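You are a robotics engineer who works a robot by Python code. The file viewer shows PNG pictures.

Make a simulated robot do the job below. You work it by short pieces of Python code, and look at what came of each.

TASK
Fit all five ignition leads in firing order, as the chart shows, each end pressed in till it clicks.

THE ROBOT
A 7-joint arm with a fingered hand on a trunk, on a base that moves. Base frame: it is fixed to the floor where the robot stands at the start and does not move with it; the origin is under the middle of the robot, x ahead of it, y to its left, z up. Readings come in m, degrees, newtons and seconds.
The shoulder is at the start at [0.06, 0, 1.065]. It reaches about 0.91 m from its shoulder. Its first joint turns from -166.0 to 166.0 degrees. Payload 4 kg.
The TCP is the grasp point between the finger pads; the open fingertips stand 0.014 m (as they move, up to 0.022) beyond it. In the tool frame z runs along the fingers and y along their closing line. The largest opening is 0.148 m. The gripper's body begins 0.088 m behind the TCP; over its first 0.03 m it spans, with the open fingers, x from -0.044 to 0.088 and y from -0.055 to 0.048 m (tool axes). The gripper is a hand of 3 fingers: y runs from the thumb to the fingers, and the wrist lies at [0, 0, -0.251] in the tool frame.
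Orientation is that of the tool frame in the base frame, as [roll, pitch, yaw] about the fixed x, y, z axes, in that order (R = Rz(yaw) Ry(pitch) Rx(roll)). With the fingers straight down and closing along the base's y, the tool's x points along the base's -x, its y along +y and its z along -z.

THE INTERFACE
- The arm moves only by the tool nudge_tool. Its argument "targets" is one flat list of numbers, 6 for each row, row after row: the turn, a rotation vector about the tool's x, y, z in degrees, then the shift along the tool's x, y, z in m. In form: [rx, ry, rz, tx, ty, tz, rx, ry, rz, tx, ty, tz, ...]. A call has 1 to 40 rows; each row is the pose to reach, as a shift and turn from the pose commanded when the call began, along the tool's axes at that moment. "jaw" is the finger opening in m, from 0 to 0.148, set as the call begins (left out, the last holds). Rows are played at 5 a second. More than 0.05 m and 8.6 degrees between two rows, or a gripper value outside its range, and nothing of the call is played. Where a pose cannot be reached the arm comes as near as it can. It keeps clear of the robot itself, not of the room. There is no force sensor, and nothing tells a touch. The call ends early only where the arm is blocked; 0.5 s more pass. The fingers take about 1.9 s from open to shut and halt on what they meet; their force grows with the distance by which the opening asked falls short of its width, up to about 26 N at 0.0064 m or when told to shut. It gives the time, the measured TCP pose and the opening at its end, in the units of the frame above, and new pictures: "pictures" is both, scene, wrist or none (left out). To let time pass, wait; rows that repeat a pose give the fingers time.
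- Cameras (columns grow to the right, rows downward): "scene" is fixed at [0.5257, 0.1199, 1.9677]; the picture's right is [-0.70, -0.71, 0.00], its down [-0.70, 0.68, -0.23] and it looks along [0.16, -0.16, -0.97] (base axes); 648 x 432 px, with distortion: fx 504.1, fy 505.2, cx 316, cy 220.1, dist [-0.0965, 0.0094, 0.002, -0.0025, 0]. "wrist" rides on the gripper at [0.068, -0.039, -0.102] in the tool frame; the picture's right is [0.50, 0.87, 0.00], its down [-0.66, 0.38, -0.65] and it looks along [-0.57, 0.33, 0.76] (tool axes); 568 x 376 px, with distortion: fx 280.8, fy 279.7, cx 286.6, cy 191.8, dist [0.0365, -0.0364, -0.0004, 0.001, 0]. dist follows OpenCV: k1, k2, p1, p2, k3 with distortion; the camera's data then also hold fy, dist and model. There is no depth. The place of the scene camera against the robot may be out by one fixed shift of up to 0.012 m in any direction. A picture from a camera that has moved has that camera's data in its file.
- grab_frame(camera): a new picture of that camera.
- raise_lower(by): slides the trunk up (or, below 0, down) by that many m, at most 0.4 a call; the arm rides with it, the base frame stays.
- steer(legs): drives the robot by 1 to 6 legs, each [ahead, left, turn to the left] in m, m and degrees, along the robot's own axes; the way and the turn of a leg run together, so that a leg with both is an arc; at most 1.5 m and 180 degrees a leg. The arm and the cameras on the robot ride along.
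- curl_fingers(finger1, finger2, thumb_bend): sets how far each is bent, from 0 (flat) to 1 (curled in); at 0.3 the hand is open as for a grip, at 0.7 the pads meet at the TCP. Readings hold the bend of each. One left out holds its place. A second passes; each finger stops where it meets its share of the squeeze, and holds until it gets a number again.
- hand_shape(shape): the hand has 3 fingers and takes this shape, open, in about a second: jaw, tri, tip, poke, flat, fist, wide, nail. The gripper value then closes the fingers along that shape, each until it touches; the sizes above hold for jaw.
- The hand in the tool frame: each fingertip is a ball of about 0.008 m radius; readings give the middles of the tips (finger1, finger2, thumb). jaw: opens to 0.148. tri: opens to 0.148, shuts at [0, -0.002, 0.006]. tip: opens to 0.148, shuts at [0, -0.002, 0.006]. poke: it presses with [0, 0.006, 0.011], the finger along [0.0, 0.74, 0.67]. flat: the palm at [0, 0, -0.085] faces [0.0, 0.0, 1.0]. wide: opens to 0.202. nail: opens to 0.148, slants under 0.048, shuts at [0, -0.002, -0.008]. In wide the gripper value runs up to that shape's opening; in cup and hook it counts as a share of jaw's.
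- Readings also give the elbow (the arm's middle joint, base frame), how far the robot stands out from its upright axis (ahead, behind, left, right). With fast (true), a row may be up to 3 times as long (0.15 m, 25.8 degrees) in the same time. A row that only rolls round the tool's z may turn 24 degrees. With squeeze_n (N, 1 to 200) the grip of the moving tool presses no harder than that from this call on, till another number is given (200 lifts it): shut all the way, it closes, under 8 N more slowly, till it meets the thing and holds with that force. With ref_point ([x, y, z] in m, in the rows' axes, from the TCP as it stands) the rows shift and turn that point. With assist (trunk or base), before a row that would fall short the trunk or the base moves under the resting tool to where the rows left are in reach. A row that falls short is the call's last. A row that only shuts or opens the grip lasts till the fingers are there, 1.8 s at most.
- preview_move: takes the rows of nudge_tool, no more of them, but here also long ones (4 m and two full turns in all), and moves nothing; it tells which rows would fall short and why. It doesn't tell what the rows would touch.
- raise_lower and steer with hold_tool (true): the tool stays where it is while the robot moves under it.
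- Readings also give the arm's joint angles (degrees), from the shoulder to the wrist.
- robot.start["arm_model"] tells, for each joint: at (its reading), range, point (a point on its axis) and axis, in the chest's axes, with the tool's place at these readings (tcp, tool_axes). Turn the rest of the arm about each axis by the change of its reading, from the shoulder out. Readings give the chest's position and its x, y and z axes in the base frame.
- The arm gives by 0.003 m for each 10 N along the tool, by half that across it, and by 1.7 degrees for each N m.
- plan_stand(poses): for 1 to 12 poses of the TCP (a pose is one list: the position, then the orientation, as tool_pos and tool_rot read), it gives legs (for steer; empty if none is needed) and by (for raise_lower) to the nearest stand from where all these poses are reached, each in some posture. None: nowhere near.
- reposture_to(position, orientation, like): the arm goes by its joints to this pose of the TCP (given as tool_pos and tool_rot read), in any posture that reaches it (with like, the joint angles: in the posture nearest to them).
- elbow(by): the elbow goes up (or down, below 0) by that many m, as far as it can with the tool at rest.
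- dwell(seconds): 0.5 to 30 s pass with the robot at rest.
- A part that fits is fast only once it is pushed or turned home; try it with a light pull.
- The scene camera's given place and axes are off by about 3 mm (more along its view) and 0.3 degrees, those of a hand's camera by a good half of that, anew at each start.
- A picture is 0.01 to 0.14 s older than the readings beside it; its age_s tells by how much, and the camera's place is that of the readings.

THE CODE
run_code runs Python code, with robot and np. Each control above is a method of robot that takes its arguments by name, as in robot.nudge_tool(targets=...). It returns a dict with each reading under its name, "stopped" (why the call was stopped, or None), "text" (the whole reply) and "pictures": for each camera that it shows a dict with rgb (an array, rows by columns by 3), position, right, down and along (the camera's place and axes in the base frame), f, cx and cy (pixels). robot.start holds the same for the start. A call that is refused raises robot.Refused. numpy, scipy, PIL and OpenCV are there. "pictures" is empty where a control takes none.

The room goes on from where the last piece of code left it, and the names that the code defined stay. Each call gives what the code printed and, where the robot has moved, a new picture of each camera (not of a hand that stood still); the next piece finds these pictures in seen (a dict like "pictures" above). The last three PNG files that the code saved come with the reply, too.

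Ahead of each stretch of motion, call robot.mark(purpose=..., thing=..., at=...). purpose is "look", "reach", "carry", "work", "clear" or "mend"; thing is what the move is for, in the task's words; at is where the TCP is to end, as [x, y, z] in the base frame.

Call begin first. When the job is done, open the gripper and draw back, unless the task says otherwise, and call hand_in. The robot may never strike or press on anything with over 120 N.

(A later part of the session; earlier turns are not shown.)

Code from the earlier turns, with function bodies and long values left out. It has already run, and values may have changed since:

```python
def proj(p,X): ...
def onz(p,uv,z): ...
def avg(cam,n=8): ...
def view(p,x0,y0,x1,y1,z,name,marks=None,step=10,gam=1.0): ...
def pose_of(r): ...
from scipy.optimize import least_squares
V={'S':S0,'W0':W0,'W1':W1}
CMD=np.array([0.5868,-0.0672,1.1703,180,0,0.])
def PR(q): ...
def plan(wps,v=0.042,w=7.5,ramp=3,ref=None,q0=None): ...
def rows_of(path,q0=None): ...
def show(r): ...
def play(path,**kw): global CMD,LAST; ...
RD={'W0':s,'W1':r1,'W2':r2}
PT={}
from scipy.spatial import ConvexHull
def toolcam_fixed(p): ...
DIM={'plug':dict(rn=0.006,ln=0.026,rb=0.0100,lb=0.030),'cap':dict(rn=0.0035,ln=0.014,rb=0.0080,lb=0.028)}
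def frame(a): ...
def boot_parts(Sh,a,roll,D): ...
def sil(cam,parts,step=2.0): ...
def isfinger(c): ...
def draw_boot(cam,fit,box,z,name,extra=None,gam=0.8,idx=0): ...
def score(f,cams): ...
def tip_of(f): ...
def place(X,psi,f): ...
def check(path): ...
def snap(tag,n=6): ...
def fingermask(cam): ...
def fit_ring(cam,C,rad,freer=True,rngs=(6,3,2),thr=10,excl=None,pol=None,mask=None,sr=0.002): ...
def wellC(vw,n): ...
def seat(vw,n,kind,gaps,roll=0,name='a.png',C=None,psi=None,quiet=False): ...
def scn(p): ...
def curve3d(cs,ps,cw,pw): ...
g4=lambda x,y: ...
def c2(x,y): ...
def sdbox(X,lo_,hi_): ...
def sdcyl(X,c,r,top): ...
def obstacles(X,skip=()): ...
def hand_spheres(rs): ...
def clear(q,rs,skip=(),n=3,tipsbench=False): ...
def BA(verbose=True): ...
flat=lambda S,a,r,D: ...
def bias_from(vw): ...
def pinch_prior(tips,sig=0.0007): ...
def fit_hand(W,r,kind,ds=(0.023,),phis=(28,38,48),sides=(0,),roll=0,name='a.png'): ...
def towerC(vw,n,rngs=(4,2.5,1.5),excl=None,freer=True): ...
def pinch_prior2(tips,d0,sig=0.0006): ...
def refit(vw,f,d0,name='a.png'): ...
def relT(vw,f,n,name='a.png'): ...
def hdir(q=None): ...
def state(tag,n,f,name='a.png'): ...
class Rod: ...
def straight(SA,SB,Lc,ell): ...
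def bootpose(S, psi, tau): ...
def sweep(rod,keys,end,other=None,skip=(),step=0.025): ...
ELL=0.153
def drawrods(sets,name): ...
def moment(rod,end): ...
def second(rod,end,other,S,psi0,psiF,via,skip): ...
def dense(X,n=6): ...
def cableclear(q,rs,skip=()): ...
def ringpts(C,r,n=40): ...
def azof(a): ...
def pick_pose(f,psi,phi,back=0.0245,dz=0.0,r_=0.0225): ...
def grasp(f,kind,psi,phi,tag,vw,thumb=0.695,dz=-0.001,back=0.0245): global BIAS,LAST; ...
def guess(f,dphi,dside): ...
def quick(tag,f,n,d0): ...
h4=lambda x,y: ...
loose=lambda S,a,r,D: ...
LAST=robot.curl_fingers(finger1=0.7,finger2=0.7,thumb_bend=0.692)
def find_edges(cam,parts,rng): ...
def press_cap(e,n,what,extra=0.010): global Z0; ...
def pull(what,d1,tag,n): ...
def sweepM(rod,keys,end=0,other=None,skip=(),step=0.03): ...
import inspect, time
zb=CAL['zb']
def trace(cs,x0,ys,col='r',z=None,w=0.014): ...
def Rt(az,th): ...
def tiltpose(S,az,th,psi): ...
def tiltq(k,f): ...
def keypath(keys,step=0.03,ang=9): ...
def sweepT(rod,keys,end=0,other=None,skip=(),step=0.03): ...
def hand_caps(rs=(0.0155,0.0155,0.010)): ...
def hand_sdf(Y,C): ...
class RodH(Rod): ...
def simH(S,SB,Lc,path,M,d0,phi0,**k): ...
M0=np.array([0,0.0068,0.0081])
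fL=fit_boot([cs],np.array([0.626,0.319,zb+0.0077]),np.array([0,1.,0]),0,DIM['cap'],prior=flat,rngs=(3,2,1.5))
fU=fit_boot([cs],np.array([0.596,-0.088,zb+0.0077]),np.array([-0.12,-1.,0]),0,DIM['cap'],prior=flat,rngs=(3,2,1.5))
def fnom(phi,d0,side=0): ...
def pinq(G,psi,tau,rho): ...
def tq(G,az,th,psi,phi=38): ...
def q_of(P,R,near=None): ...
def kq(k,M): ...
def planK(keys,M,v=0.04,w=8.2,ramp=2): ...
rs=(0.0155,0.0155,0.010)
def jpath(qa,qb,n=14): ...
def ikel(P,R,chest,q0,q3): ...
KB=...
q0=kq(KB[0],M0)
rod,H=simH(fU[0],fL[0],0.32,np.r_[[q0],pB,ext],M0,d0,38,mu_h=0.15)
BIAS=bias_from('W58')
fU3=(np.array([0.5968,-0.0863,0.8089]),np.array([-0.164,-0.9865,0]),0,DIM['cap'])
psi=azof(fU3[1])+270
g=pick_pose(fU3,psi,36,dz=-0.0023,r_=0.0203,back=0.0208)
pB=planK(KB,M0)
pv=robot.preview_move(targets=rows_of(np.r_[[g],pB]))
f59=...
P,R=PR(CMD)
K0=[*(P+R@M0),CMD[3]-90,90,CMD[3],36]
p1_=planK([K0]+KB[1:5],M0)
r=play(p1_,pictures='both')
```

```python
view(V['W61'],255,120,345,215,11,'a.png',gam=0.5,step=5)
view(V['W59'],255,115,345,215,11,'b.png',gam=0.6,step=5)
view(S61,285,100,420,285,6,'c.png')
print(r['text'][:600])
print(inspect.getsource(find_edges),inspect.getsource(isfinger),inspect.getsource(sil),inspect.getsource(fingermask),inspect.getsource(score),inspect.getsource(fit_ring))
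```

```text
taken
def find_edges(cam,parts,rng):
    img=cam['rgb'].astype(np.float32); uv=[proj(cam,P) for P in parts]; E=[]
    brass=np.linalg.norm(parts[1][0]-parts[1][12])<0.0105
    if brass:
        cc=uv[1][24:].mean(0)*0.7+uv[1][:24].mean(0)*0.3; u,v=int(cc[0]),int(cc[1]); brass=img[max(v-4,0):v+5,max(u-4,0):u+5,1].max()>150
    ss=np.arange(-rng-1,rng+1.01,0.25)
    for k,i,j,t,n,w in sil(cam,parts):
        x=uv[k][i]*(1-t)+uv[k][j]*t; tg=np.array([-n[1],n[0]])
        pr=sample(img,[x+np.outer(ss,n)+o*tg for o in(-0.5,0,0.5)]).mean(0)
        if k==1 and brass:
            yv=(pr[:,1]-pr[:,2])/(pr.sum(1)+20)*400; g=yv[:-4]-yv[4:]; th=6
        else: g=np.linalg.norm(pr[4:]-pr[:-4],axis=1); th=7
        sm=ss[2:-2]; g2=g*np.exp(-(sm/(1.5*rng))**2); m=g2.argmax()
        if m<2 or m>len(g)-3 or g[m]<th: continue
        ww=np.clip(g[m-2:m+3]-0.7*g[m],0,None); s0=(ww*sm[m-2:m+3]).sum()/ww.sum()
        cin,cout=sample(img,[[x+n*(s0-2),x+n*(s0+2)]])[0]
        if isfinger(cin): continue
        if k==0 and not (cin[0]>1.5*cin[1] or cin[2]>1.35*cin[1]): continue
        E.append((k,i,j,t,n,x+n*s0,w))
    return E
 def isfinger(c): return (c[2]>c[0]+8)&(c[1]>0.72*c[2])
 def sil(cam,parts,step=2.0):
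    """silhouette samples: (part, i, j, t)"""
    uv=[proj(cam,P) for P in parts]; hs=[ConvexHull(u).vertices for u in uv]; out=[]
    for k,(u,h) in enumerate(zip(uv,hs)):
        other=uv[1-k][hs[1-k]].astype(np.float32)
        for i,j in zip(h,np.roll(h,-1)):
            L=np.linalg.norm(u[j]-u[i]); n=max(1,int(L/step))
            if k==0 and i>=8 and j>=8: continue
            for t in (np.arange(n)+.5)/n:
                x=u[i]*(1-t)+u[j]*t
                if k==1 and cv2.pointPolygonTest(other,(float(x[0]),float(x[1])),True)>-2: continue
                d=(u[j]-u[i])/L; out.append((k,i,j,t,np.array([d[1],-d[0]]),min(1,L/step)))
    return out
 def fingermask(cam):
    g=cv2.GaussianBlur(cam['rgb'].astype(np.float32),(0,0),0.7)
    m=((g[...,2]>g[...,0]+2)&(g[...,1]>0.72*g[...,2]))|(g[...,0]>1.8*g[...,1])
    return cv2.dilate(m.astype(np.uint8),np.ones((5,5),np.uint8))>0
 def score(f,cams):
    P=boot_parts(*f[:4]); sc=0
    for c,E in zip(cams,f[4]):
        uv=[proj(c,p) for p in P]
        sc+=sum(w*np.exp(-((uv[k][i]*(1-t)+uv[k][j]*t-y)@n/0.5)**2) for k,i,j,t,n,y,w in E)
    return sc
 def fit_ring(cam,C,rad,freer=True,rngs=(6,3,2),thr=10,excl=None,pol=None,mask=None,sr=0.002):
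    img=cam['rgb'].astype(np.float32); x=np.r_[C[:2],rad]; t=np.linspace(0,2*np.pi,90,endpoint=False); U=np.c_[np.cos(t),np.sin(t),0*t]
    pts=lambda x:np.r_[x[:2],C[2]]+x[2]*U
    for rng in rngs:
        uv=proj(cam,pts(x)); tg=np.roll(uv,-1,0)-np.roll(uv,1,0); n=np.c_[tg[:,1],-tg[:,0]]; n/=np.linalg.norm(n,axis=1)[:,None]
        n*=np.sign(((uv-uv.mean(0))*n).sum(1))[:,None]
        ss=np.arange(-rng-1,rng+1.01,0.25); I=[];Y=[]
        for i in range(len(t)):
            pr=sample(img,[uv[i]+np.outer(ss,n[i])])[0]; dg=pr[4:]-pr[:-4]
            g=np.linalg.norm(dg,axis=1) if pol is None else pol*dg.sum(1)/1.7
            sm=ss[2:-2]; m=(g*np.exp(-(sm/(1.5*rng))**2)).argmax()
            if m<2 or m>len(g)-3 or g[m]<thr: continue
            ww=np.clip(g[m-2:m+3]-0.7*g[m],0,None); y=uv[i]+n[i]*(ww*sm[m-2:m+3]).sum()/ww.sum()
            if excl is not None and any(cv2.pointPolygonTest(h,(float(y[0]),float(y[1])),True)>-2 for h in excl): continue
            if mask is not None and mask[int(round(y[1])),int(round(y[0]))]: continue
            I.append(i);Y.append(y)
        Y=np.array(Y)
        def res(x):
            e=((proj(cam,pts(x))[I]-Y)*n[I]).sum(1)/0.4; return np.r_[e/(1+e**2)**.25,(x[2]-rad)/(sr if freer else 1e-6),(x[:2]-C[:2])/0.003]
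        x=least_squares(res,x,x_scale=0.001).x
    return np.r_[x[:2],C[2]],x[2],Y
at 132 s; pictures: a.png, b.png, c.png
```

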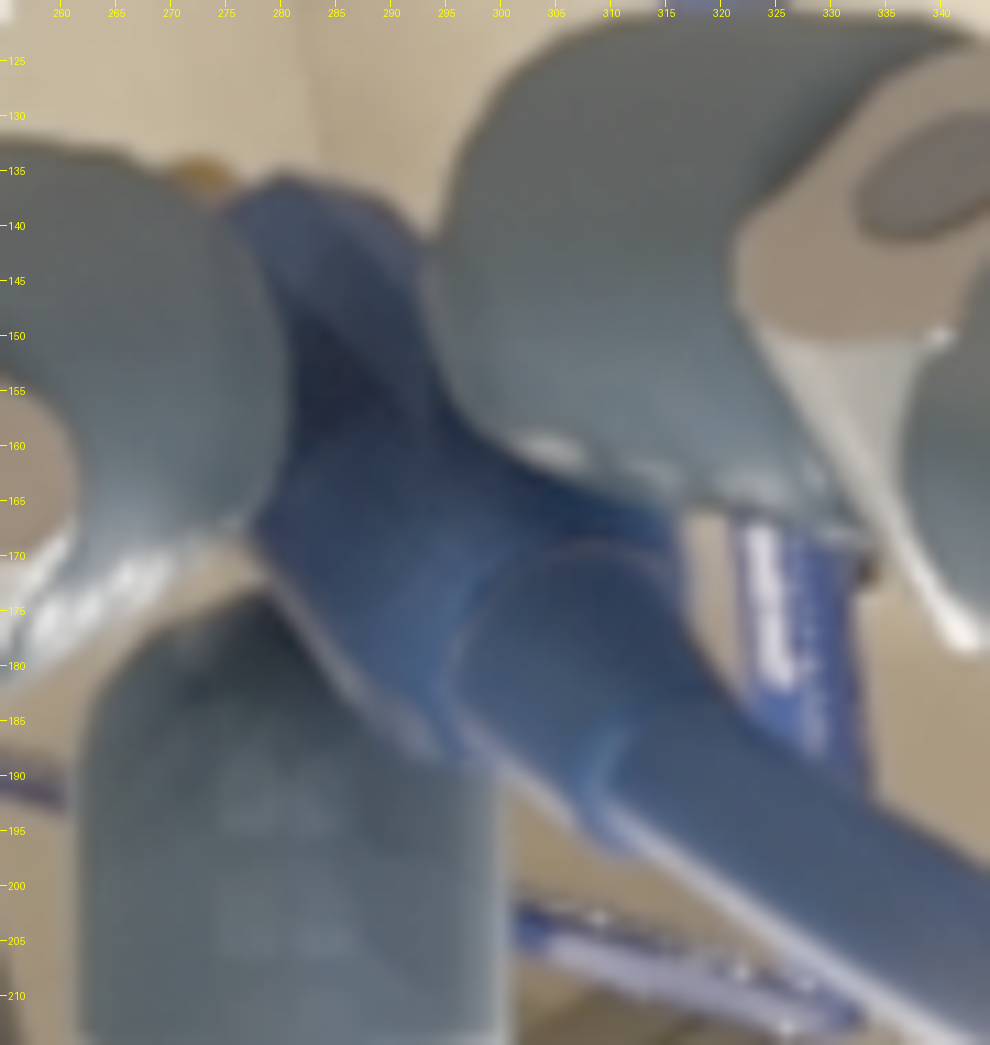

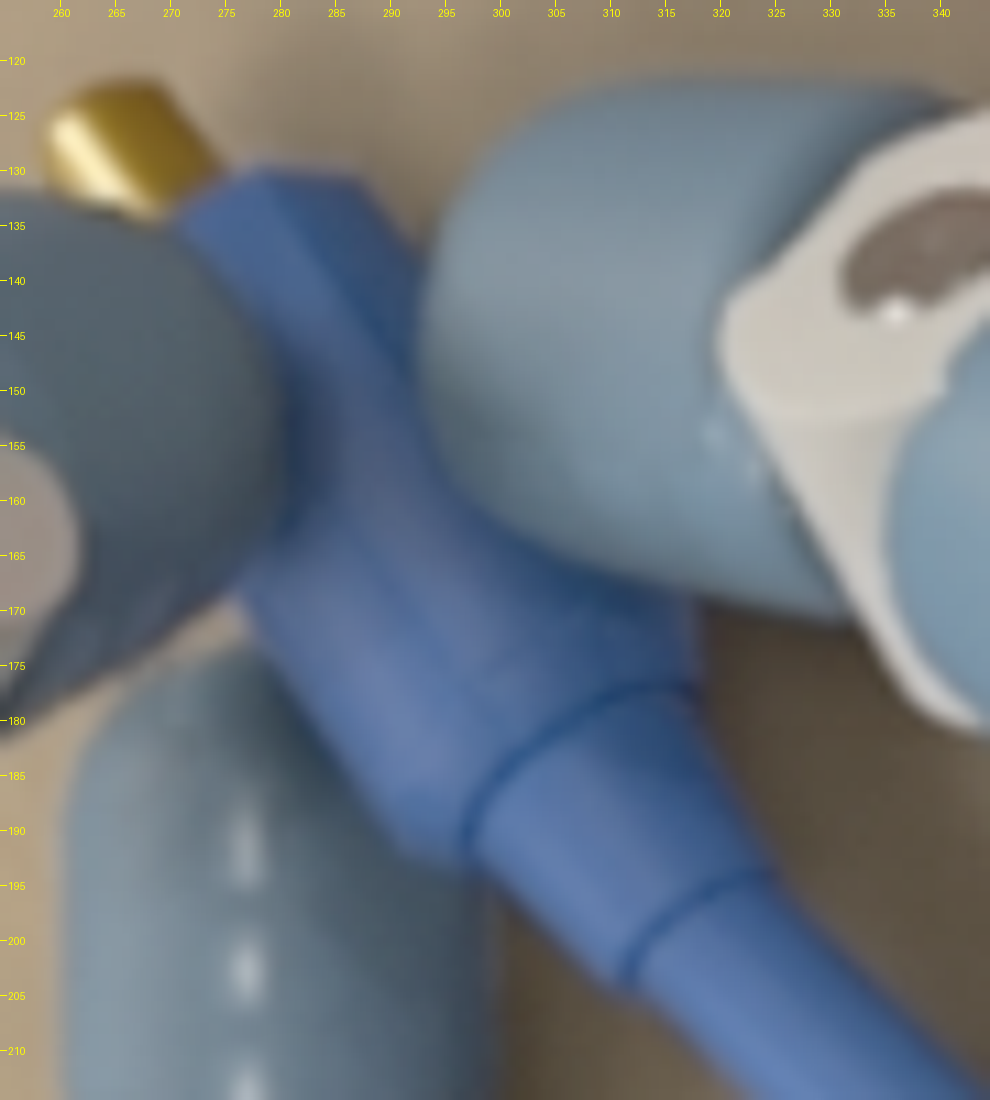

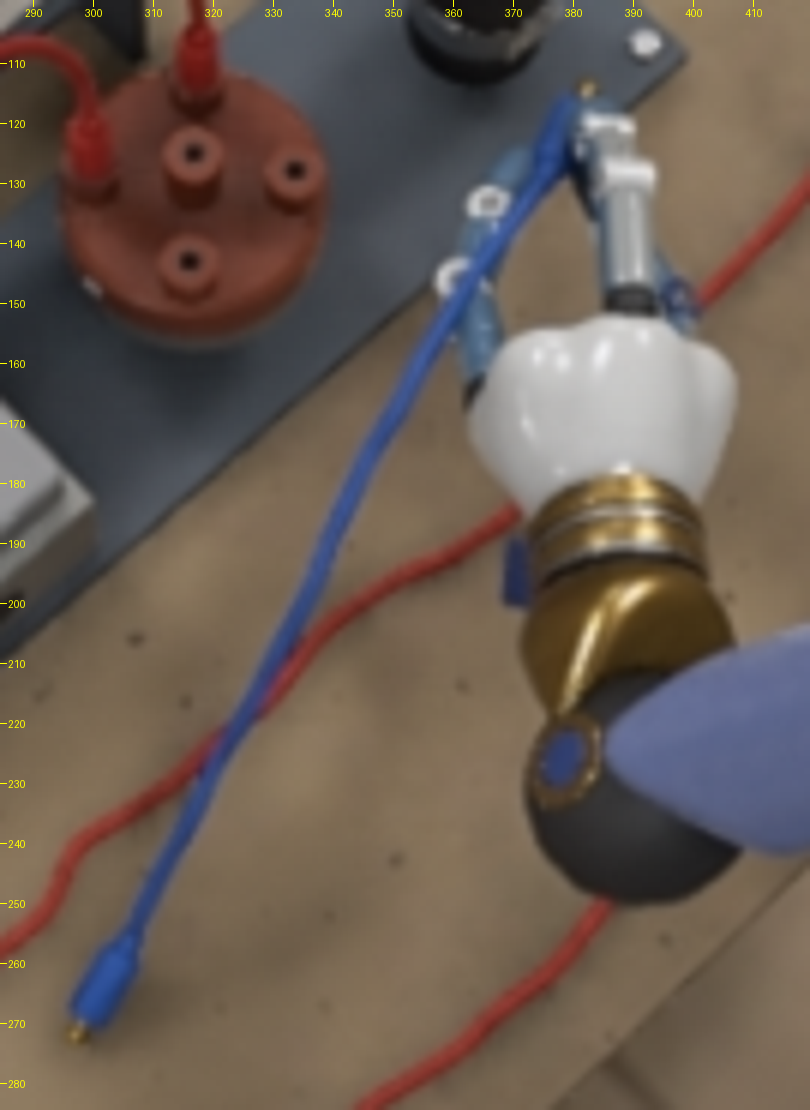

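```python
def ring3(S,a,s,r,n=120):
    a,e1,e2=frame(a); t=np.linspace(0,2*np.pi,n); return S+a*s+r*(np.outer(np.cos(t),e1)+np.outer(np.sin(t),e2))
def dpoly(U,pts):
    A,B=U[:-1],U[1:]; d=B-A; out=[]
    for p in np.array(pts,float):
        t=np.clip(((p-A)*d).sum(1)/np.maximum((d*d).sum(1),1e-12),0,1); v=p-A-t[:,None]*d; n=np.linalg.norm(v,axis=1); i=n.argmin(); out.append(n[i]*np.sign(d[i,0]*v[i,1]-d[i,1]*v[i,0]))
    return np.array(out)
def hullof(c,P):
    u=proj(c,P); h=ConvexHull(u).vertices; return u[np.r_[h,h[0]]]
c=toolcam_fixed(V['W59'])
r1=[(296.8,191),(298.5,186),(304,180.5),(310,177.3),(315,176.7),(317.5,177.8)]; r2=[(311.3,203),(313,199),(317,195.7),(321,194.2),(324.5,194.3)]
CONE=[]
for pts,x0 in((r1,[-0.028,0.006]),(r2,[-0.04,0.004])):
    o=least_squares(lambda x:dpoly(proj(c,ring3(f59[0],f59[1],*x)),pts),x0,x_scale=0.001); print(o.x*1000,np.round(o.fun,2)); CONE.append(o.x)
def manfit(c,f,feat,tips,d0=None,sd0=0.0015,show_=True):
    t=np.array(tips); M=(t[0]+t[1])/2; a0,e1,e2=frame(f[1])
    def un(x):
        a=a0+e1*x[3]*30+e2*x[4]*30; return x[:3],a/np.linalg.norm(a),x[5]*1000,f[3]
    def res(x):
        S,a,ro,D=un(x); P=boot_parts(S,a,ro,D); out=[]
        for k,pts in feat.items():
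            if k=='pin': out.append(dpoly(hullof(c,P[1]),pts)/0.4)
            elif k=='body': out.append(dpoly(hullof(c,P[0]),pts)/0.4)
            elif k=='corner':
                u=proj(c,P[0]); out+=[(u[np.linalg.norm(u-p,axis=1).argmin()]-p)/0.6 for p in np.array(pts,float)]
            elif k in('r1','r2'): out.append(dpoly(proj(c,ring3(S,a,*CONE[int(k[1])-1])),pts)/0.5)
        d=S-M; l=d@a; d=d-a*l; out.append(np.r_[(d[0]-0.0003)/0.0006,d[1:]/0.0015,ro/15,0 if d0 is None else (l-d0)/sd0])
        return np.concatenate(out)
    o=least_squares(res,np.r_[f[0],0,0,f[2]/1000],x_scale=0.001); g=un(o.x); S,a=g[:2]; d=S-M; cov=np.linalg.inv(o.jac.T@o.jac)
    if show_: print('rms',np.sqrt((o.fun**2).mean()).round(2),'shoulder',S,'phi %.1f side %.1f roll %.1f'%(np.degrees(np.arctan2(-a[1],a[2])),np.degrees(np.arcsin(a[0])),g[2]),'pinch->shoulder',round(d@a*1000,1),'off',np.round((d-a*(d@a))*1000,1),'tip',np.round(tip_of(g)*1000,1),'sd',np.round(np.sqrt(np.diag(cov))*1000,2))
    return g
feat={'pin':[(270,134.7),(273,133.8),(275.5,135.3)],'corner':[(280.3,135.3),(289.5,138.0)],'body':[(276,138),(292,141),(278,169.8),(283,177),(290.5,187),(294,189.7),(316.5,167.5),(317.2,173)],'r1':[(295.6,182),(298,175),(303,170.3),(309,168.6),(314,170)],'r2':[(308,193),(309,188)]}
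for d0_,s_ in((0.0191,0.0007),(None,1)):
    f61=manfit(c,fnom(34,0.0191,-15),feat,RD['W61']['fingertips'],d0_,s_)
cw=toolcam_fixed(V['W61']); draw_boot(cw,f61,(255,120,345,215),11,'a.png',extra=np.r_[proj(c,ring3(*f61[:2],*CONE[0],40)),proj(c,ring3(*f61[:2],*CONE[1],40))],gam=0.5)
cs=scn(S61); P,R=pose_of(RD['W61']); print(proj(cs,P+R@tip_of(f61)),proj(cs,P+R@(f61[0]-f61[1]*0.042)), onz(cs,(298.5,269.5),zb+0.008))
```

```text
[-30.6115   5.8976] [ 0.29 -0.08 -0.28 -0.1   0.31 -0.3 ]
[-39.5111   3.759 ] [ 0.55 -0.24 -0.32  0.11 -0.29]
rms 2.57 shoulder [-0.0042  0.0008  0.0273] phi 20.9 side -13.6 roll -23.3 pinch->shoulder 20.5 off [-0.2  2.1  0.7] tip [-7.2 -3.5 38.6] sd [0.29 0.22 0.52 0.16 0.23 1.57]
rms 2.52 shoulder [-0.0049  0.0012  0.0287] phi 21.3 side -13.3 roll -23.8 pinch->shoulder 21.7 off [-0.7  3.   1. ] tip [-7.8 -3.2 39.9] sd [0.39 0.26 0.72 0.18 0.25 1.6 ]
[382.0896 113.6998] [373.6469 130.4038] [0.6626 0.0408 0.8092]
at 132 s; pictures: a.png
```

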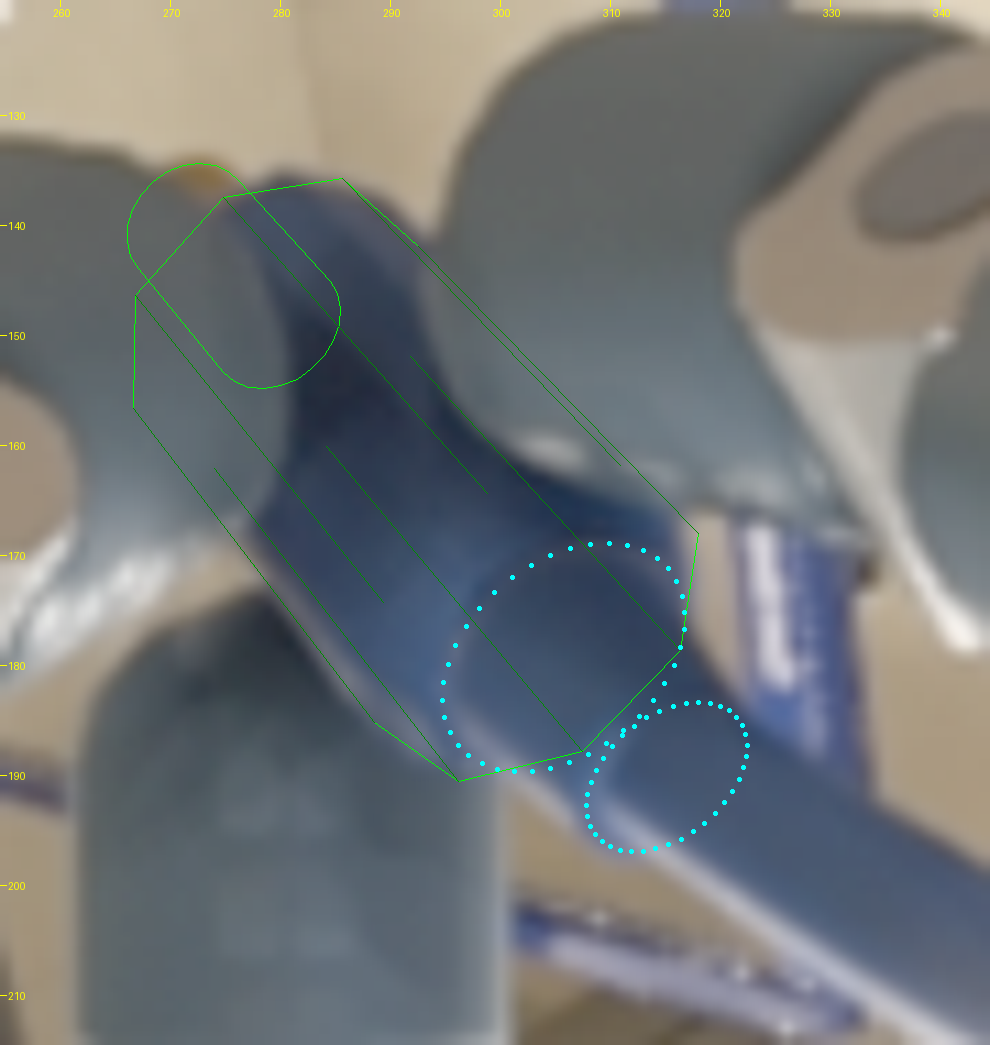

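```python
for d0_,s_ in((0.0191,0.0007),(None,1)):
    f61=manfit(c,fnom(23,0.0191,-13),feat,RD['W61']['fingertips'],d0_,s_)
f61=manfit(c,f61,feat,RD['W61']['fingertips'],0.0191,0.001)
draw_boot(cw,f61,(255,120,345,215),11,'a.png',extra=np.r_[proj(c,ring3(*f61[:2],*CONE[0],40)),proj(c,ring3(*f61[:2],*CONE[1],40))],gam=0.5)
print(proj(cs,P+R@tip_of(f61)),proj(cs,P+R@(f61[0]-f61[1]*0.042)))
view(S61,350,105,400,165,16,'b.png',step=5,marks=[proj(cs,P+R@(f61[0]+f61[1]*s)) for s in (0.0124,0,-0.028,-0.04)]+list(proj(cs,H[17][:8])))
print(np.round(H[17][-1],3),np.round(H[18][-1],3))
```

```text
rms 1.1 shoulder [-0.0041  0.0008  0.0273] phi 20.7 side -13.6 roll -5.6 pinch->shoulder 20.4 off [-0.1  2.   0.7] tip [-7.  -3.5 38.6] sd [0.29 0.19 0.52 0.16 0.22 1.59]
rms 0.97 shoulder [-0.0048  0.0011  0.0286] phi 21.2 side -13.4 roll -4.6 pinch->shoulder 21.6 off [-0.6  2.9  1. ] tip [-7.6 -3.3 39.8] sd [0.39 0.23 0.71 0.17 0.25 1.68]
rms 1.05 shoulder [-0.0043  0.0009  0.0278] phi 20.9 side -13.5 roll -5.3 pinch->shoulder 20.9 off [-0.3  2.3  0.8] tip [-7.3 -3.4 39. ] sd [0.33 0.21 0.59 0.16 0.24 1.62]
[382.0095 114.1619] [373.6178 131.0261]
[0.662 0.046 0.803] [0.672 0.014 0.804]
at 132 s; pictures: a.png, b.png
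```

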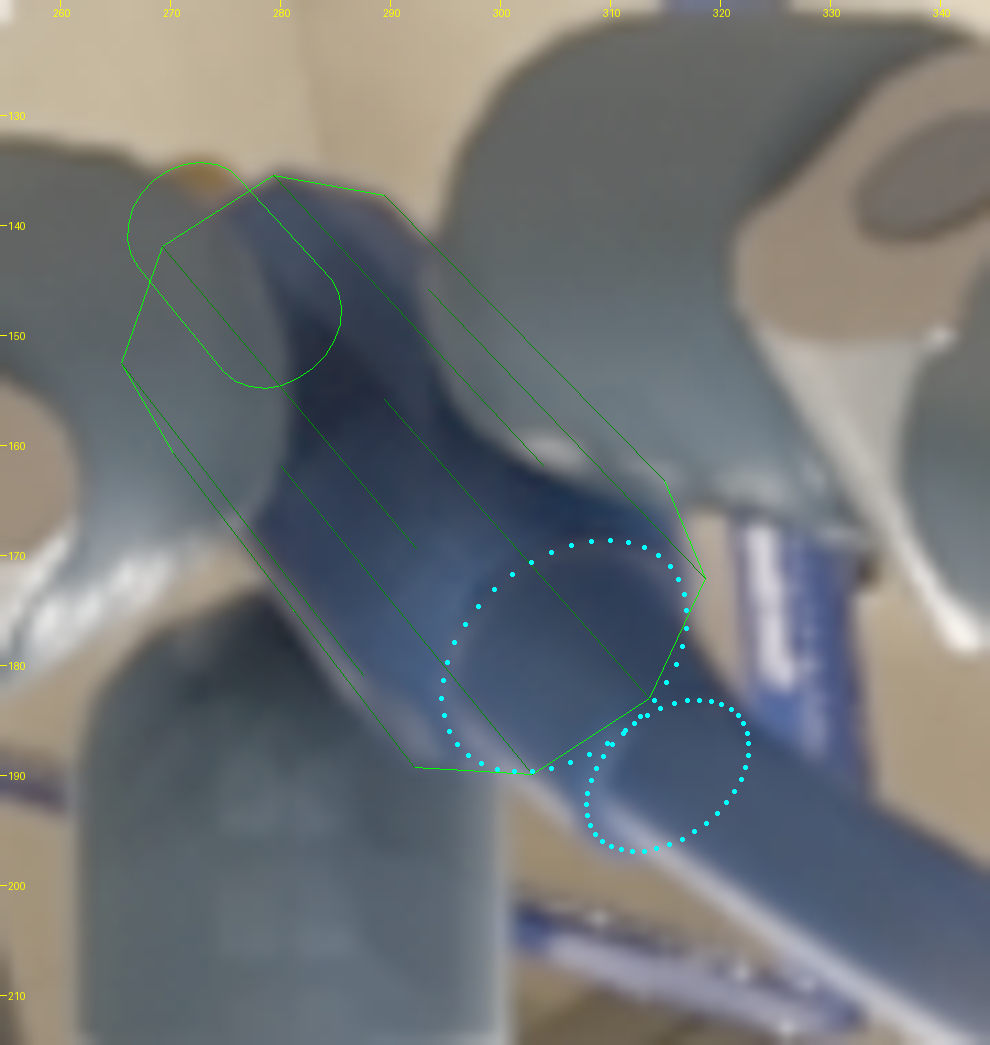

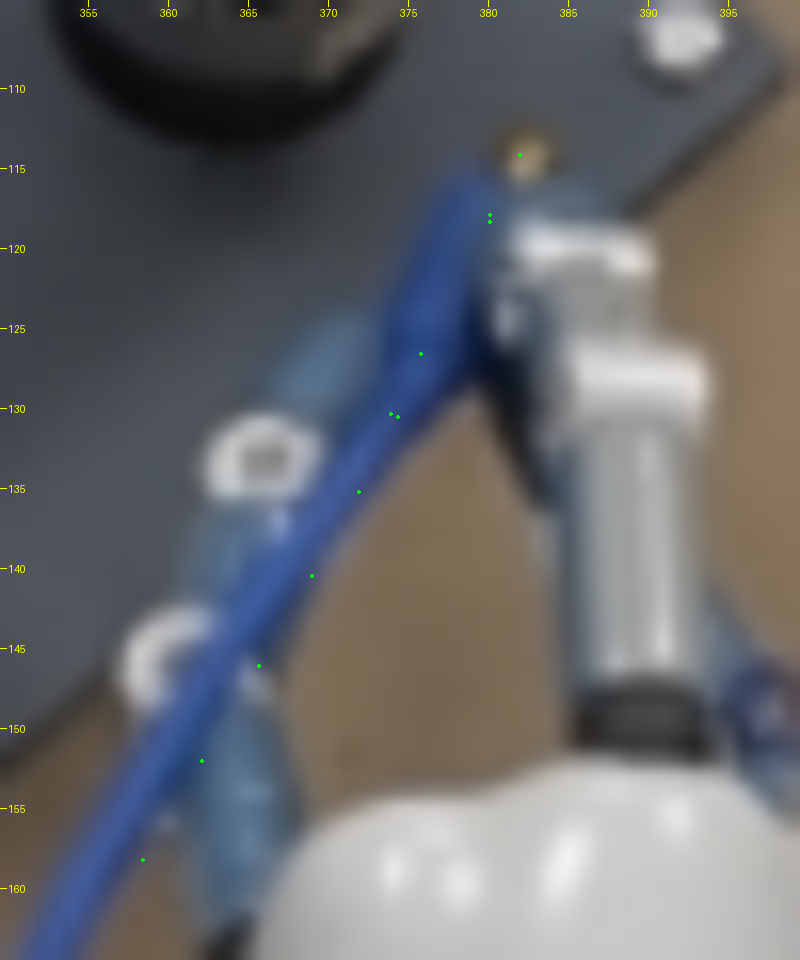

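```python
import copy, io, contextlib
def runH(rod,path,quiet=False,**k):
    H=[]
    for i,q in enumerate(path):
        o=rod.solveH(q,M0,0.020,38,**k); H.append(rod.X.copy()); j=rod.Nh.argmax()
        if not quiet: print(i,np.round(q[:3],3),np.round(q[3:]),'phi %.0f side %.0f tilt %.0f az %.0f | cable az %.0f thumb %.0f'%(o['phi'],o['side'],o['tilt'],o['taz'],o['caz'],o['thumb']),np.round(o['tail'],3),o['touch'],np.round(rod.Yh[j]*1000))
    return H
r_=straight(fU[0],fL[0],0.32,ELL); rodS=RodH(0.32,ELL,r_.X); runH(rodS,np.r_[[q0],p1_[1:-1:2]],quiet=True,kside=0.13,mu_h=0.1); runH(rodS,[p1_[-1]]*2,kside=0.13,mu_h=0.1)
K1=KB[4]
for mu in (0.0,0.3):
    rod=copy.deepcopy(rodS); print('mu',mu)
    p2_=planK([K1,[0.805,-0.34,0.985,104,12,72,46],[0.835,-0.364,0.978,112,-10,100,50]],M0)
    ext=[pinq([0.845,-0.364,0.962],100,ta,-10) for ta in(-47,-44,-41,-38,-35,-32,-29)]
    runH(rod,np.r_[p2_,ext],kside=0.13,mu_h=mu)
```

```text
0 [ 0.74  -0.288  0.953] [ 65. -66.  47.] phi 25 side -14 tilt 71 az 107 | cable az 104 thumb 0 [0.666 0.054 0.803] ['f12'] [ 31.  34. -58.]
1 [ 0.74  -0.288  0.953] [ 65. -66.  47.] phi 24 side -14 tilt 71 az 107 | cable az 104 thumb 0 [0.667 0.05  0.803] ['f12'] [ 34.  35. -61.]
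mu 0.0
0 [ 0.745 -0.292  0.957] [ 66. -64.  43.] phi 25 side -14 tilt 68 az 107 | cable az 105 thumb 0 [0.671 0.039 0.803] ['f12'] [ 34.  36. -61.]
1 [ 0.756 -0.302  0.965] [ 67. -62.  36.] phi 26 side -14 tilt 61 az 107 | cable az 105 thumb 0 [0.681 0.013 0.804] ['f12'] [ 35.  36. -59.]
2 [ 0.766 -0.311  0.972] [ 68. -59.  29.] phi 28 side -15 tilt 53 az 107 | cable az 106 thumb 0 [ 0.694 -0.018  0.804] ['f12'] [ 37.  36. -57.]
3 [ 0.777 -0.321  0.979] [ 70. -57.  22.] phi 29 side -15 tilt 46 az 109 | cable az 105 thumb 0 [ 0.715 -0.049  0.804] ['f12'] [ 37.  36. -56.]
4 [ 0.788 -0.331  0.983] [ 71. -54.  15.] phi 30 side -16 tilt 38 az 110 | cable az 105 thumb 0 [ 0.732 -0.071  0.816] ['f12'] [ 41.  37. -56.]
5 [ 0.799 -0.34   0.985] [ 72. -51.   8.] phi 31 side -16 tilt 31 az 113 | cable az 105 thumb 0 [ 0.745 -0.087  0.832] ['f12'] [ 41.  37. -54.]
6 [ 0.807 -0.348  0.985] [ 77. -49.   2.] phi 32 side -17 tilt 25 az 117 | cable az 106 thumb 0 [ 0.75  -0.097  0.844] ['f12'] [ 42.  37. -51.]
7 [ 0.814 -0.355  0.984] [ 83. -48.  -2.] phi 39 side -24 tilt 23 az 104 | cable az 96 thumb 0 [ 0.798 -0.102  0.82 ] ['f11'] [ 39.  35. -29.]
8 [ 0.819 -0.36   0.983] [ 89. -47.  -5.] phi 39 side -24 tilt 20 az 112 | cable az 98 thumb 0 [ 0.796 -0.108  0.823] ['f11'] [ 39.  35. -28.]
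9 [ 0.823 -0.364  0.98 ] [ 96. -47.  -8.] phi 39 side -23 tilt 17 az 125 | cable az 104 thumb 0 [ 0.775 -0.12   0.828] ['f11'] [ 38.  35. -28.]
10 [ 0.825 -0.366  0.978] [100. -48. -10.] phi 39 side -24 tilt 16 az 130 | cable az 111 thumb 1 [ 0.745 -0.123  0.83 ] ['f11'] [ 39.  35. -28.]
11 [ 0.835 -0.366  0.963] [100. -47. -10.] phi 39 side -23 tilt 16 az 130 | cable az 114 thumb 0 [ 0.745 -0.128  0.82 ] ['f11', 'f12'] [ 38.  35. -29.]
12 [ 0.835 -0.366  0.963] [100. -44. -10.] phi 39 side -24 tilt 14 az 119 | cable az 109 thumb 0 [ 0.764 -0.122  0.818] ['f11'] [ 38.  35. -28.]
13 [ 0.835 -0.366  0.964] [100. -41. -10.] phi 40 side -24 tilt 15 az 105 | cable az 103 thumb 1 [ 0.789 -0.117  0.813] ['f11'] [ 31.  33. -23.]
14 [ 0.835 -0.366  0.964] [100. -38. -10.] phi 50 side -24 tilt 18 az 63 | cable az 79 thumb 7 [ 0.894 -0.111  0.81 ] [] [ 8. 20. -3.]
15 [ 0.835 -0.366  0.965] [100. -35. -10.] phi 60 side -18 tilt 26 az 30 | cable az 54 thumb 13 [ 0.995 -0.147  0.804] [] [ 6. 22. -0.]
16 [ 0.835 -0.366  0.965] [100. -32. -10.] phi 68 side -6 tilt 36 az 6 | cable az 28 thumb 18 [ 1.089 -0.228  0.803] [] [ 2. 25.  2.]
17 [ 0.835 -0.366  0.966] [100. -29. -10.] phi 68 side -2 tilt 39 az 1 | cable az 28 thumb 17 [ 1.091 -0.229  0.803] [] [ 1. 25.  2.]
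mu 0.3
0 [ 0.745 -0.292  0.957] [ 66. -64.  43.] phi 25 side -14 tilt 68 az 108 | cable az 105 thumb 0 [0.67  0.04  0.803] ['f12'] [ 34.  35. -61.]
1 [ 0.756 -0.302  0.965] [ 67. -62.  36.] phi 25 side -14 tilt 60 az 109 | cable az 105 thumb 0 [0.68  0.012 0.804] ['f12'] [ 34.  35. -61.]
2 [ 0.766 -0.311  0.972] [ 68. -59.  29.] phi 26 side -13 tilt 53 az 110 | cable az 106 thumb 0 [ 0.692 -0.019  0.804] ['f12'] [ 34.  35. -61.]
3 [ 0.777 -0.321  0.979] [ 70. -57.  22.] phi 27 side -13 tilt 46 az 113 | cable az 107 thumb 0 [ 0.707 -0.052  0.808] ['f12'] [ 38.  35. -64.]
4 [ 0.788 -0.331  0.983] [ 71. -54.  15.] phi 27 side -13 tilt 39 az 116 | cable az 108 thumb 0 [ 0.718 -0.075  0.821] ['f12'] [ 38.  35. -63.]
5 [ 0.799 -0.34   0.985] [ 72. -51.   8.] phi 28 side -13 tilt 32 az 120 | cable az 109 thumb 0 [ 0.725 -0.089  0.84 ] ['f12'] [ 38.  35. -63.]
6 [ 0.807 -0.348  0.985] [ 77. -49.   2.] phi 28 side -13 tilt 26 az 130 | cable az 111 thumb 0 [ 0.723 -0.099  0.857] ['f12'] [ 38.  35. -62.]
7 [ 0.814 -0.355  0.984] [ 83. -48.  -2.] phi 28 side -13 tilt 23 az 141 | cable az 116 thumb 0 [ 0.71  -0.112  0.872] ['f12'] [ 38.  35. -62.]
8 [ 0.819 -0.36   0.983] [ 89. -47.  -5.] phi 28 side -13 tilt 21 az 155 | cable az 121 thumb 0 [ 0.694 -0.127  0.879] ['f12'] [ 38.  35. -62.]
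9 [ 0.823 -0.364  0.98 ] [ 96. -47.  -8.] phi 29 side -14 tilt 19 az 168 | cable az 137 thumb 0 [ 0.637 -0.177  0.885] ['f12'] [ 38.  35. -61.]
10 [ 0.825 -0.366  0.978] [100. -48. -10.] phi 29 side -14 tilt 19 az 175 | cable az 145 thumb 0 [ 0.617 -0.203  0.886] ['f12'] [ 37.  35. -61.]
11 [ 0.835 -0.366  0.963] [100. -47. -10.] phi 29 side -14 tilt 18 az 175 | cable az 146 thumb 0 [ 0.622 -0.208  0.876] ['f12'] [ 37.  35. -61.]
12 [ 0.835 -0.366  0.963] [100. -44. -10.] phi 29 side -14 tilt 15 az 175 | cable az 144 thumb 0 [ 0.629 -0.201  0.881] ['f12'] [ 37.  35. -61.]
13 [ 0.835 -0.366  0.964] [100. -41. -10.] phi 29 side -13 tilt 13 az 173 | cable az 141 thumb 0 [ 0.637 -0.191  0.886] ['f12'] [ 37.  35. -61.]
14 [ 0.835 -0.366  0.964] [100. -38. -10.] phi 28 side -13 tilt 10 az 171 | cable az 137 thumb 0 [ 0.651 -0.177  0.892] ['f12'] [ 36.  35. -60.]
15 [ 0.835 -0.366  0.965] [100. -35. -10.] phi 28 side -13 tilt 7 az 166 | cable az 130 thumb 0 [ 0.675 -0.161  0.898] ['f12'] [ 36.  36. -59.]
16 [ 0.835 -0.366  0.965] [100. -32. -10.] phi 37 side -21 tilt 12 az 80 | cable az 101 thumb 0 [ 0.796 -0.111  0.836] ['f11'] [ 35.  35. -31.]
17 [ 0.835 -0.366  0.966] [100. -29. -10.] phi 49 side -23 tilt 24 az 47 | cable az 75 thumb 7 [ 0.908 -0.109  0.81 ] [] [ 8. 19. -3.]
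at 132 s; pictures: none, as the robot has not moved
```

```python
for ro in (-12,-22):
    rod=copy.deepcopy(rodS); print('rho',ro)
    p2_=plan([pinq([0.80,-0.335,0.985],74,-60,12),pinq([0.835,-0.364,0.978],88,-55,ro)],v=0.04,w=8,ramp=2,ref=M0)
    ext=[pinq([0.845,-0.364,0.962],88,ta,ro) for ta in(-52,-49,-46,-43,-40,-37,-34)]
    runH(rod,np.r_[p2_,ext],kside=0.13,mu_h=0)
```

```text
rho -12
0 [ 0.745 -0.292  0.958] [ 65. -65.  43.] phi 25 side -14 tilt 68 az 108 | cable az 105 thumb 0 [0.67  0.039 0.803] ['f12'] [ 34.  36. -61.]
1 [ 0.755 -0.301  0.967] [ 67. -64.  36.] phi 26 side -14 tilt 62 az 109 | cable az 106 thumb 0 [0.679 0.013 0.804] ['f12'] [ 35.  36. -60.]
2 [ 0.765 -0.31   0.974] [ 68. -63.  29.] phi 27 side -15 tilt 56 az 112 | cable az 107 thumb 0 [ 0.69  -0.015  0.804] ['f12'] [ 36.  36. -59.]
3 [ 0.775 -0.319  0.98 ] [ 70. -62.  22.] phi 28 side -15 tilt 50 az 115 | cable az 108 thumb 0 [ 0.7   -0.044  0.804] ['f12'] [ 36.  36. -58.]
4 [ 0.785 -0.328  0.983] [ 73. -61.  16.] phi 29 side -15 tilt 44 az 120 | cable az 109 thumb 0 [ 0.707 -0.069  0.811] ['f12'] [ 40.  36. -59.]
5 [ 0.794 -0.336  0.983] [ 75. -59.   9.] phi 29 side -15 tilt 38 az 127 | cable az 112 thumb 0 [ 0.71  -0.088  0.822] ['f12'] [ 39.  36. -59.]
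6 [ 0.803 -0.345  0.983] [ 78. -58.   3.] phi 29 side -14 tilt 33 az 137 | cable az 115 thumb 0 [ 0.707 -0.104  0.837] ['f12'] [ 38.  36. -60.]
7 [ 0.812 -0.352  0.982] [ 82. -57.  -3.] phi 26 side -11 tilt 31 az 157 | cable az 136 thumb 0 [ 0.628 -0.158  0.87 ] ['f12', 'f13'] [ 35.  34. -74.]
8 [ 0.82  -0.36   0.979] [ 86. -56.  -9.] phi 27 side -11 tilt 28 az 170 | cable az 145 thumb 0 [ 0.605 -0.196  0.885] ['f12', 'f13'] [ 37.  33. -78.]
9 [ 0.824 -0.363  0.977] [ 88. -55. -12.] phi 27 side -11 tilt 27 az 177 | cable az 148 thumb 0 [ 0.599 -0.211  0.89 ] ['f12', 'f13'] [ 36.  33. -77.]
10 [ 0.834 -0.364  0.962] [ 88. -52. -12.] phi 27 side -11 tilt 24 az 178 | cable az 150 thumb 0 [ 0.604 -0.218  0.89 ] ['f12', 'f13'] [ 38.  32. -81.]
11 [ 0.834 -0.364  0.962] [ 88. -49. -12.] phi 27 side -11 tilt 21 az 179 | cable az 149 thumb 0 [ 0.61  -0.219  0.892] ['f12', 'f13'] [ 36.  33. -76.]
12 [ 0.834 -0.364  0.963] [ 88. -46. -12.] phi 27 side -11 tilt 18 az -180 | cable az 147 thumb 0 [ 0.616 -0.213  0.9  ] ['f12', 'f13'] [ 36.  33. -76.]
13 [ 0.834 -0.364  0.963] [ 88. -43. -12.] phi 27 side -10 tilt 16 az -177 | cable az 146 thumb 0 [ 0.623 -0.207  0.908] ['f12', 'f13'] [ 35.  33. -75.]
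14 [ 0.835 -0.364  0.964] [ 88. -40. -12.] phi 27 side -10 tilt 12 az -176 | cable az 144 thumb 0 [ 0.63  -0.202  0.913] ['f12', 'f13'] [ 35.  33. -75.]
15 [ 0.835 -0.364  0.964] [ 88. -37. -12.] phi 28 side -11 tilt 9 az -174 | cable az 137 thumb 0 [ 0.652 -0.18   0.924] ['f12'] [ 37.  34. -72.]
16 [ 0.835 -0.364  0.965] [ 88. -34. -12.] phi 37 side -21 tilt 10 az 69 | cable az 97 thumb 0 [ 0.812 -0.11   0.845] ['f11', 'f12'] [ 43.  37. -34.]
rho -22
0 [ 0.746 -0.293  0.958] [ 65. -65.  43.] phi 25 side -14 tilt 68 az 108 | cable az 105 thumb 0 [0.671 0.039 0.803] ['f12'] [ 34.  36. -61.]
1 [ 0.757 -0.303  0.967] [ 67. -64.  36.] phi 26 side -14 tilt 62 az 110 | cable az 106 thumb 0 [0.68  0.011 0.804] ['f12'] [ 35.  36. -60.]
2 [ 0.768 -0.313  0.974] [ 69. -63.  29.] phi 27 side -15 tilt 55 az 112 | cable az 107 thumb 0 [ 0.691 -0.019  0.804] ['f12'] [ 36.  36. -59.]
3 [ 0.777 -0.321  0.98 ] [ 71. -62.  22.] phi 28 side -15 tilt 49 az 116 | cable az 108 thumb 0 [ 0.701 -0.048  0.805] ['f12'] [ 36.  36. -57.]
4 [ 0.786 -0.329  0.983] [ 73. -60.  15.] phi 29 side -15 tilt 43 az 121 | cable az 110 thumb 0 [ 0.708 -0.073  0.811] ['f12'] [ 39.  36. -59.]
5 [ 0.795 -0.337  0.983] [ 75. -59.   8.] phi 29 side -15 tilt 37 az 128 | cable az 112 thumb 0 [ 0.71  -0.09   0.823] ['f12'] [ 39.  36. -59.]
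6 [ 0.802 -0.344  0.983] [ 78. -58.   1.] phi 27 side -11 tilt 34 az 146 | cable az 128 thumb 0 [ 0.647 -0.126  0.857] ['f12'] [ 34.  34. -69.]
7 [ 0.81  -0.35   0.983] [ 81. -57.  -6.] phi 27 side -11 tilt 31 az 159 | cable az 137 thumb 0 [ 0.617 -0.159  0.877] ['f12', 'f13'] [ 37.  32. -78.]
8 [ 0.816 -0.356  0.981] [ 83. -56. -12.] phi 27 side -11 tilt 29 az 172 | cable az 146 thumb 0 [ 0.596 -0.196  0.892] ['f12', 'f13'] [ 39.  32. -82.]
9 [ 0.822 -0.361  0.979] [ 86. -55. -19.] phi 27 side -12 tilt 28 az -173 | cable az 156 thumb 0 [ 0.575 -0.243  0.905] ['f12', 'f13'] [ 38.  32. -83.]
10 [ 0.824 -0.363  0.977] [ 88. -55. -22.] phi 27 side -12 tilt 28 az -166 | cable az 161 thumb 0 [ 0.569 -0.265  0.911] ['f12', 'f13'] [ 37.  32. -82.]
11 [ 0.834 -0.363  0.962] [ 88. -52. -22.] phi 27 side -12 tilt 26 az -163 | cable az 162 thumb 0 [ 0.575 -0.27   0.912] ['f12', 'f13'] [ 36.  33. -83.]
12 [ 0.834 -0.364  0.962] [ 88. -49. -22.] phi 27 side -12 tilt 23 az -160 | cable az 163 thumb 0 [ 0.579 -0.275  0.914] ['f12', 'f13'] [ 37.  33. -82.]
13 [ 0.834 -0.364  0.963] [ 88. -46. -22.] phi 27 side -12 tilt 20 az -155 | cable az 162 thumb 0 [ 0.584 -0.274  0.921] ['f12', 'f13'] [ 39.  32. -85.]
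14 [ 0.834 -0.364  0.963] [ 88. -43. -22.] phi 28 side -12 tilt 18 az -149 | cable az 162 thumb 0 [ 0.587 -0.272  0.929] ['f12', 'f13'] [ 37.  32. -81.]
15 [ 0.835 -0.364  0.964] [ 88. -40. -22.] phi 28 side -11 tilt 16 az -141 | cable az 161 thumb 0 [ 0.593 -0.269  0.937] ['f12', 'f13'] [ 41.  30. -86.]
16 [ 0.835 -0.365  0.964] [ 88. -37. -22.] phi 28 side -11 tilt 14 az -132 | cable az 159 thumb 0 [ 0.598 -0.263  0.946] ['f12', 'f13'] [ 41.  30. -86.]
17 [ 0.835 -0.365  0.965] [ 88. -34. -22.] phi 28 side -11 tilt 12 az -120 | cable az 157 thumb 0 [ 0.604 -0.257  0.954] ['f12', 'f13'] [ 37.  33. -78.]
at 132 s; pictures: none, as the robot has not moved
```

```python
p2_=plan([pinq([0.795,-0.333,0.983],73,-60,11),pinq([0.838,-0.364,0.973],85,-50,-15)],v=0.035,w=7,ramp=3,ref=M0)
pv=check(p2_); print(sorted([clear(q,rs,n=1)[0] for q in p2_])[:2],sorted([cableclear(q,rs)[0] for q in p2_])[:2])
if 'every row is in reach' in pv['text']:
    r=play(p2_,pictures='both'); V['W62']=r['pictures']['wrist']; RD['W62']=r; S62=r['pictures']['scene']
    view(V['W62'],215,75,345,215,7,'a.png',gam=0.6,step=10)
```

```text
12 every row is in reach
[(30.5, 'co', 'th0'), (32.9, 'co', 'th0')] [(94.5, 'C', 'f11'), (95.1, 'C', 'f11')]
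t 138.4 stopped None pos [ 0.827  -0.3632  0.9725] err mm [-0.5 -0.1 -0.5] rot err [-0.11 -0.09 -0.23] open 0.0076 bend [0.65, 0.65, 0.69] 
 tips [[0.0151, 0.0061, 0.0078], [-0.0135, 0.0055, 0.0082], [0.0003, -0.0101, 0.0055]] 
 q [-114.6, -43.2, -145.2, 91.2, -134.9, -22.5, 108.4] chest [0.1904, -0.05, 1.0641]
at 139 s; pictures: scene, wrist, a.png
```

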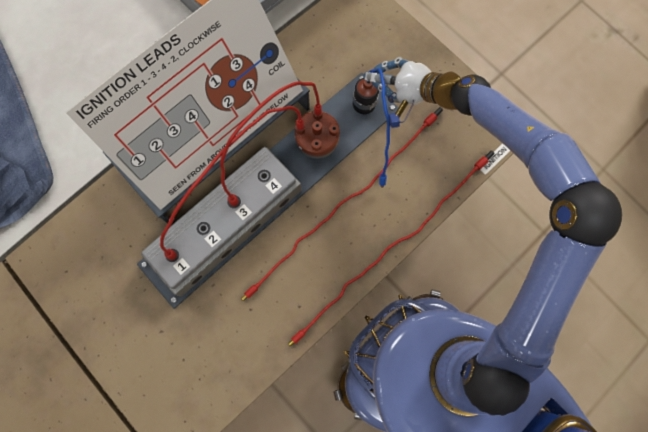

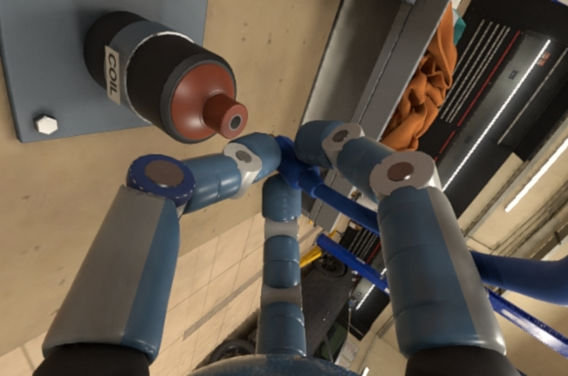

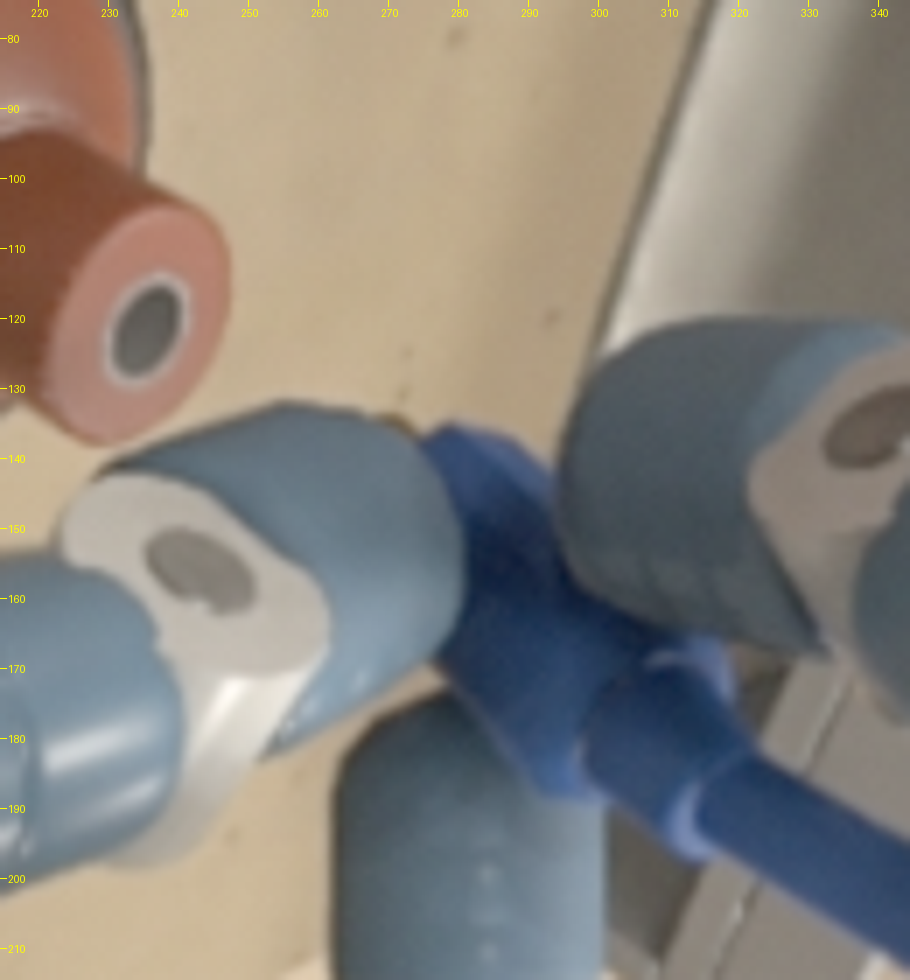

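```python
LAST=robot.curl_fingers(thumb_bend=0.60); show(LAST)
snap('W63',4); S63=avg('scene',3); V['S63']=S63
view(V['W63'],215,90,345,215,8,'a.png',gam=0.6,step=5)
view(S63,345,50,440,200,6,'b.png')
```

```text
t 143.0 stopped None pos [ 0.8275 -0.3632  0.9728] err mm [ 0.  -0.1 -0.2] rot err [-0.21 -0.08 -0.23] open 0.0216 bend [0.65, 0.65, 0.6] 
 tips [[0.0151, 0.0061, 0.0078], [-0.0135, 0.0055, 0.0082], [-0.0004, -0.0275, 0.0064]] 
 q [-114.7, -43.2, -145.3, 91.2, -134.9, -22.5, 108.5] chest [0.1905, -0.05, 1.0641]
at 144 s; pictures: scene, wrist, a.png, b.png
```

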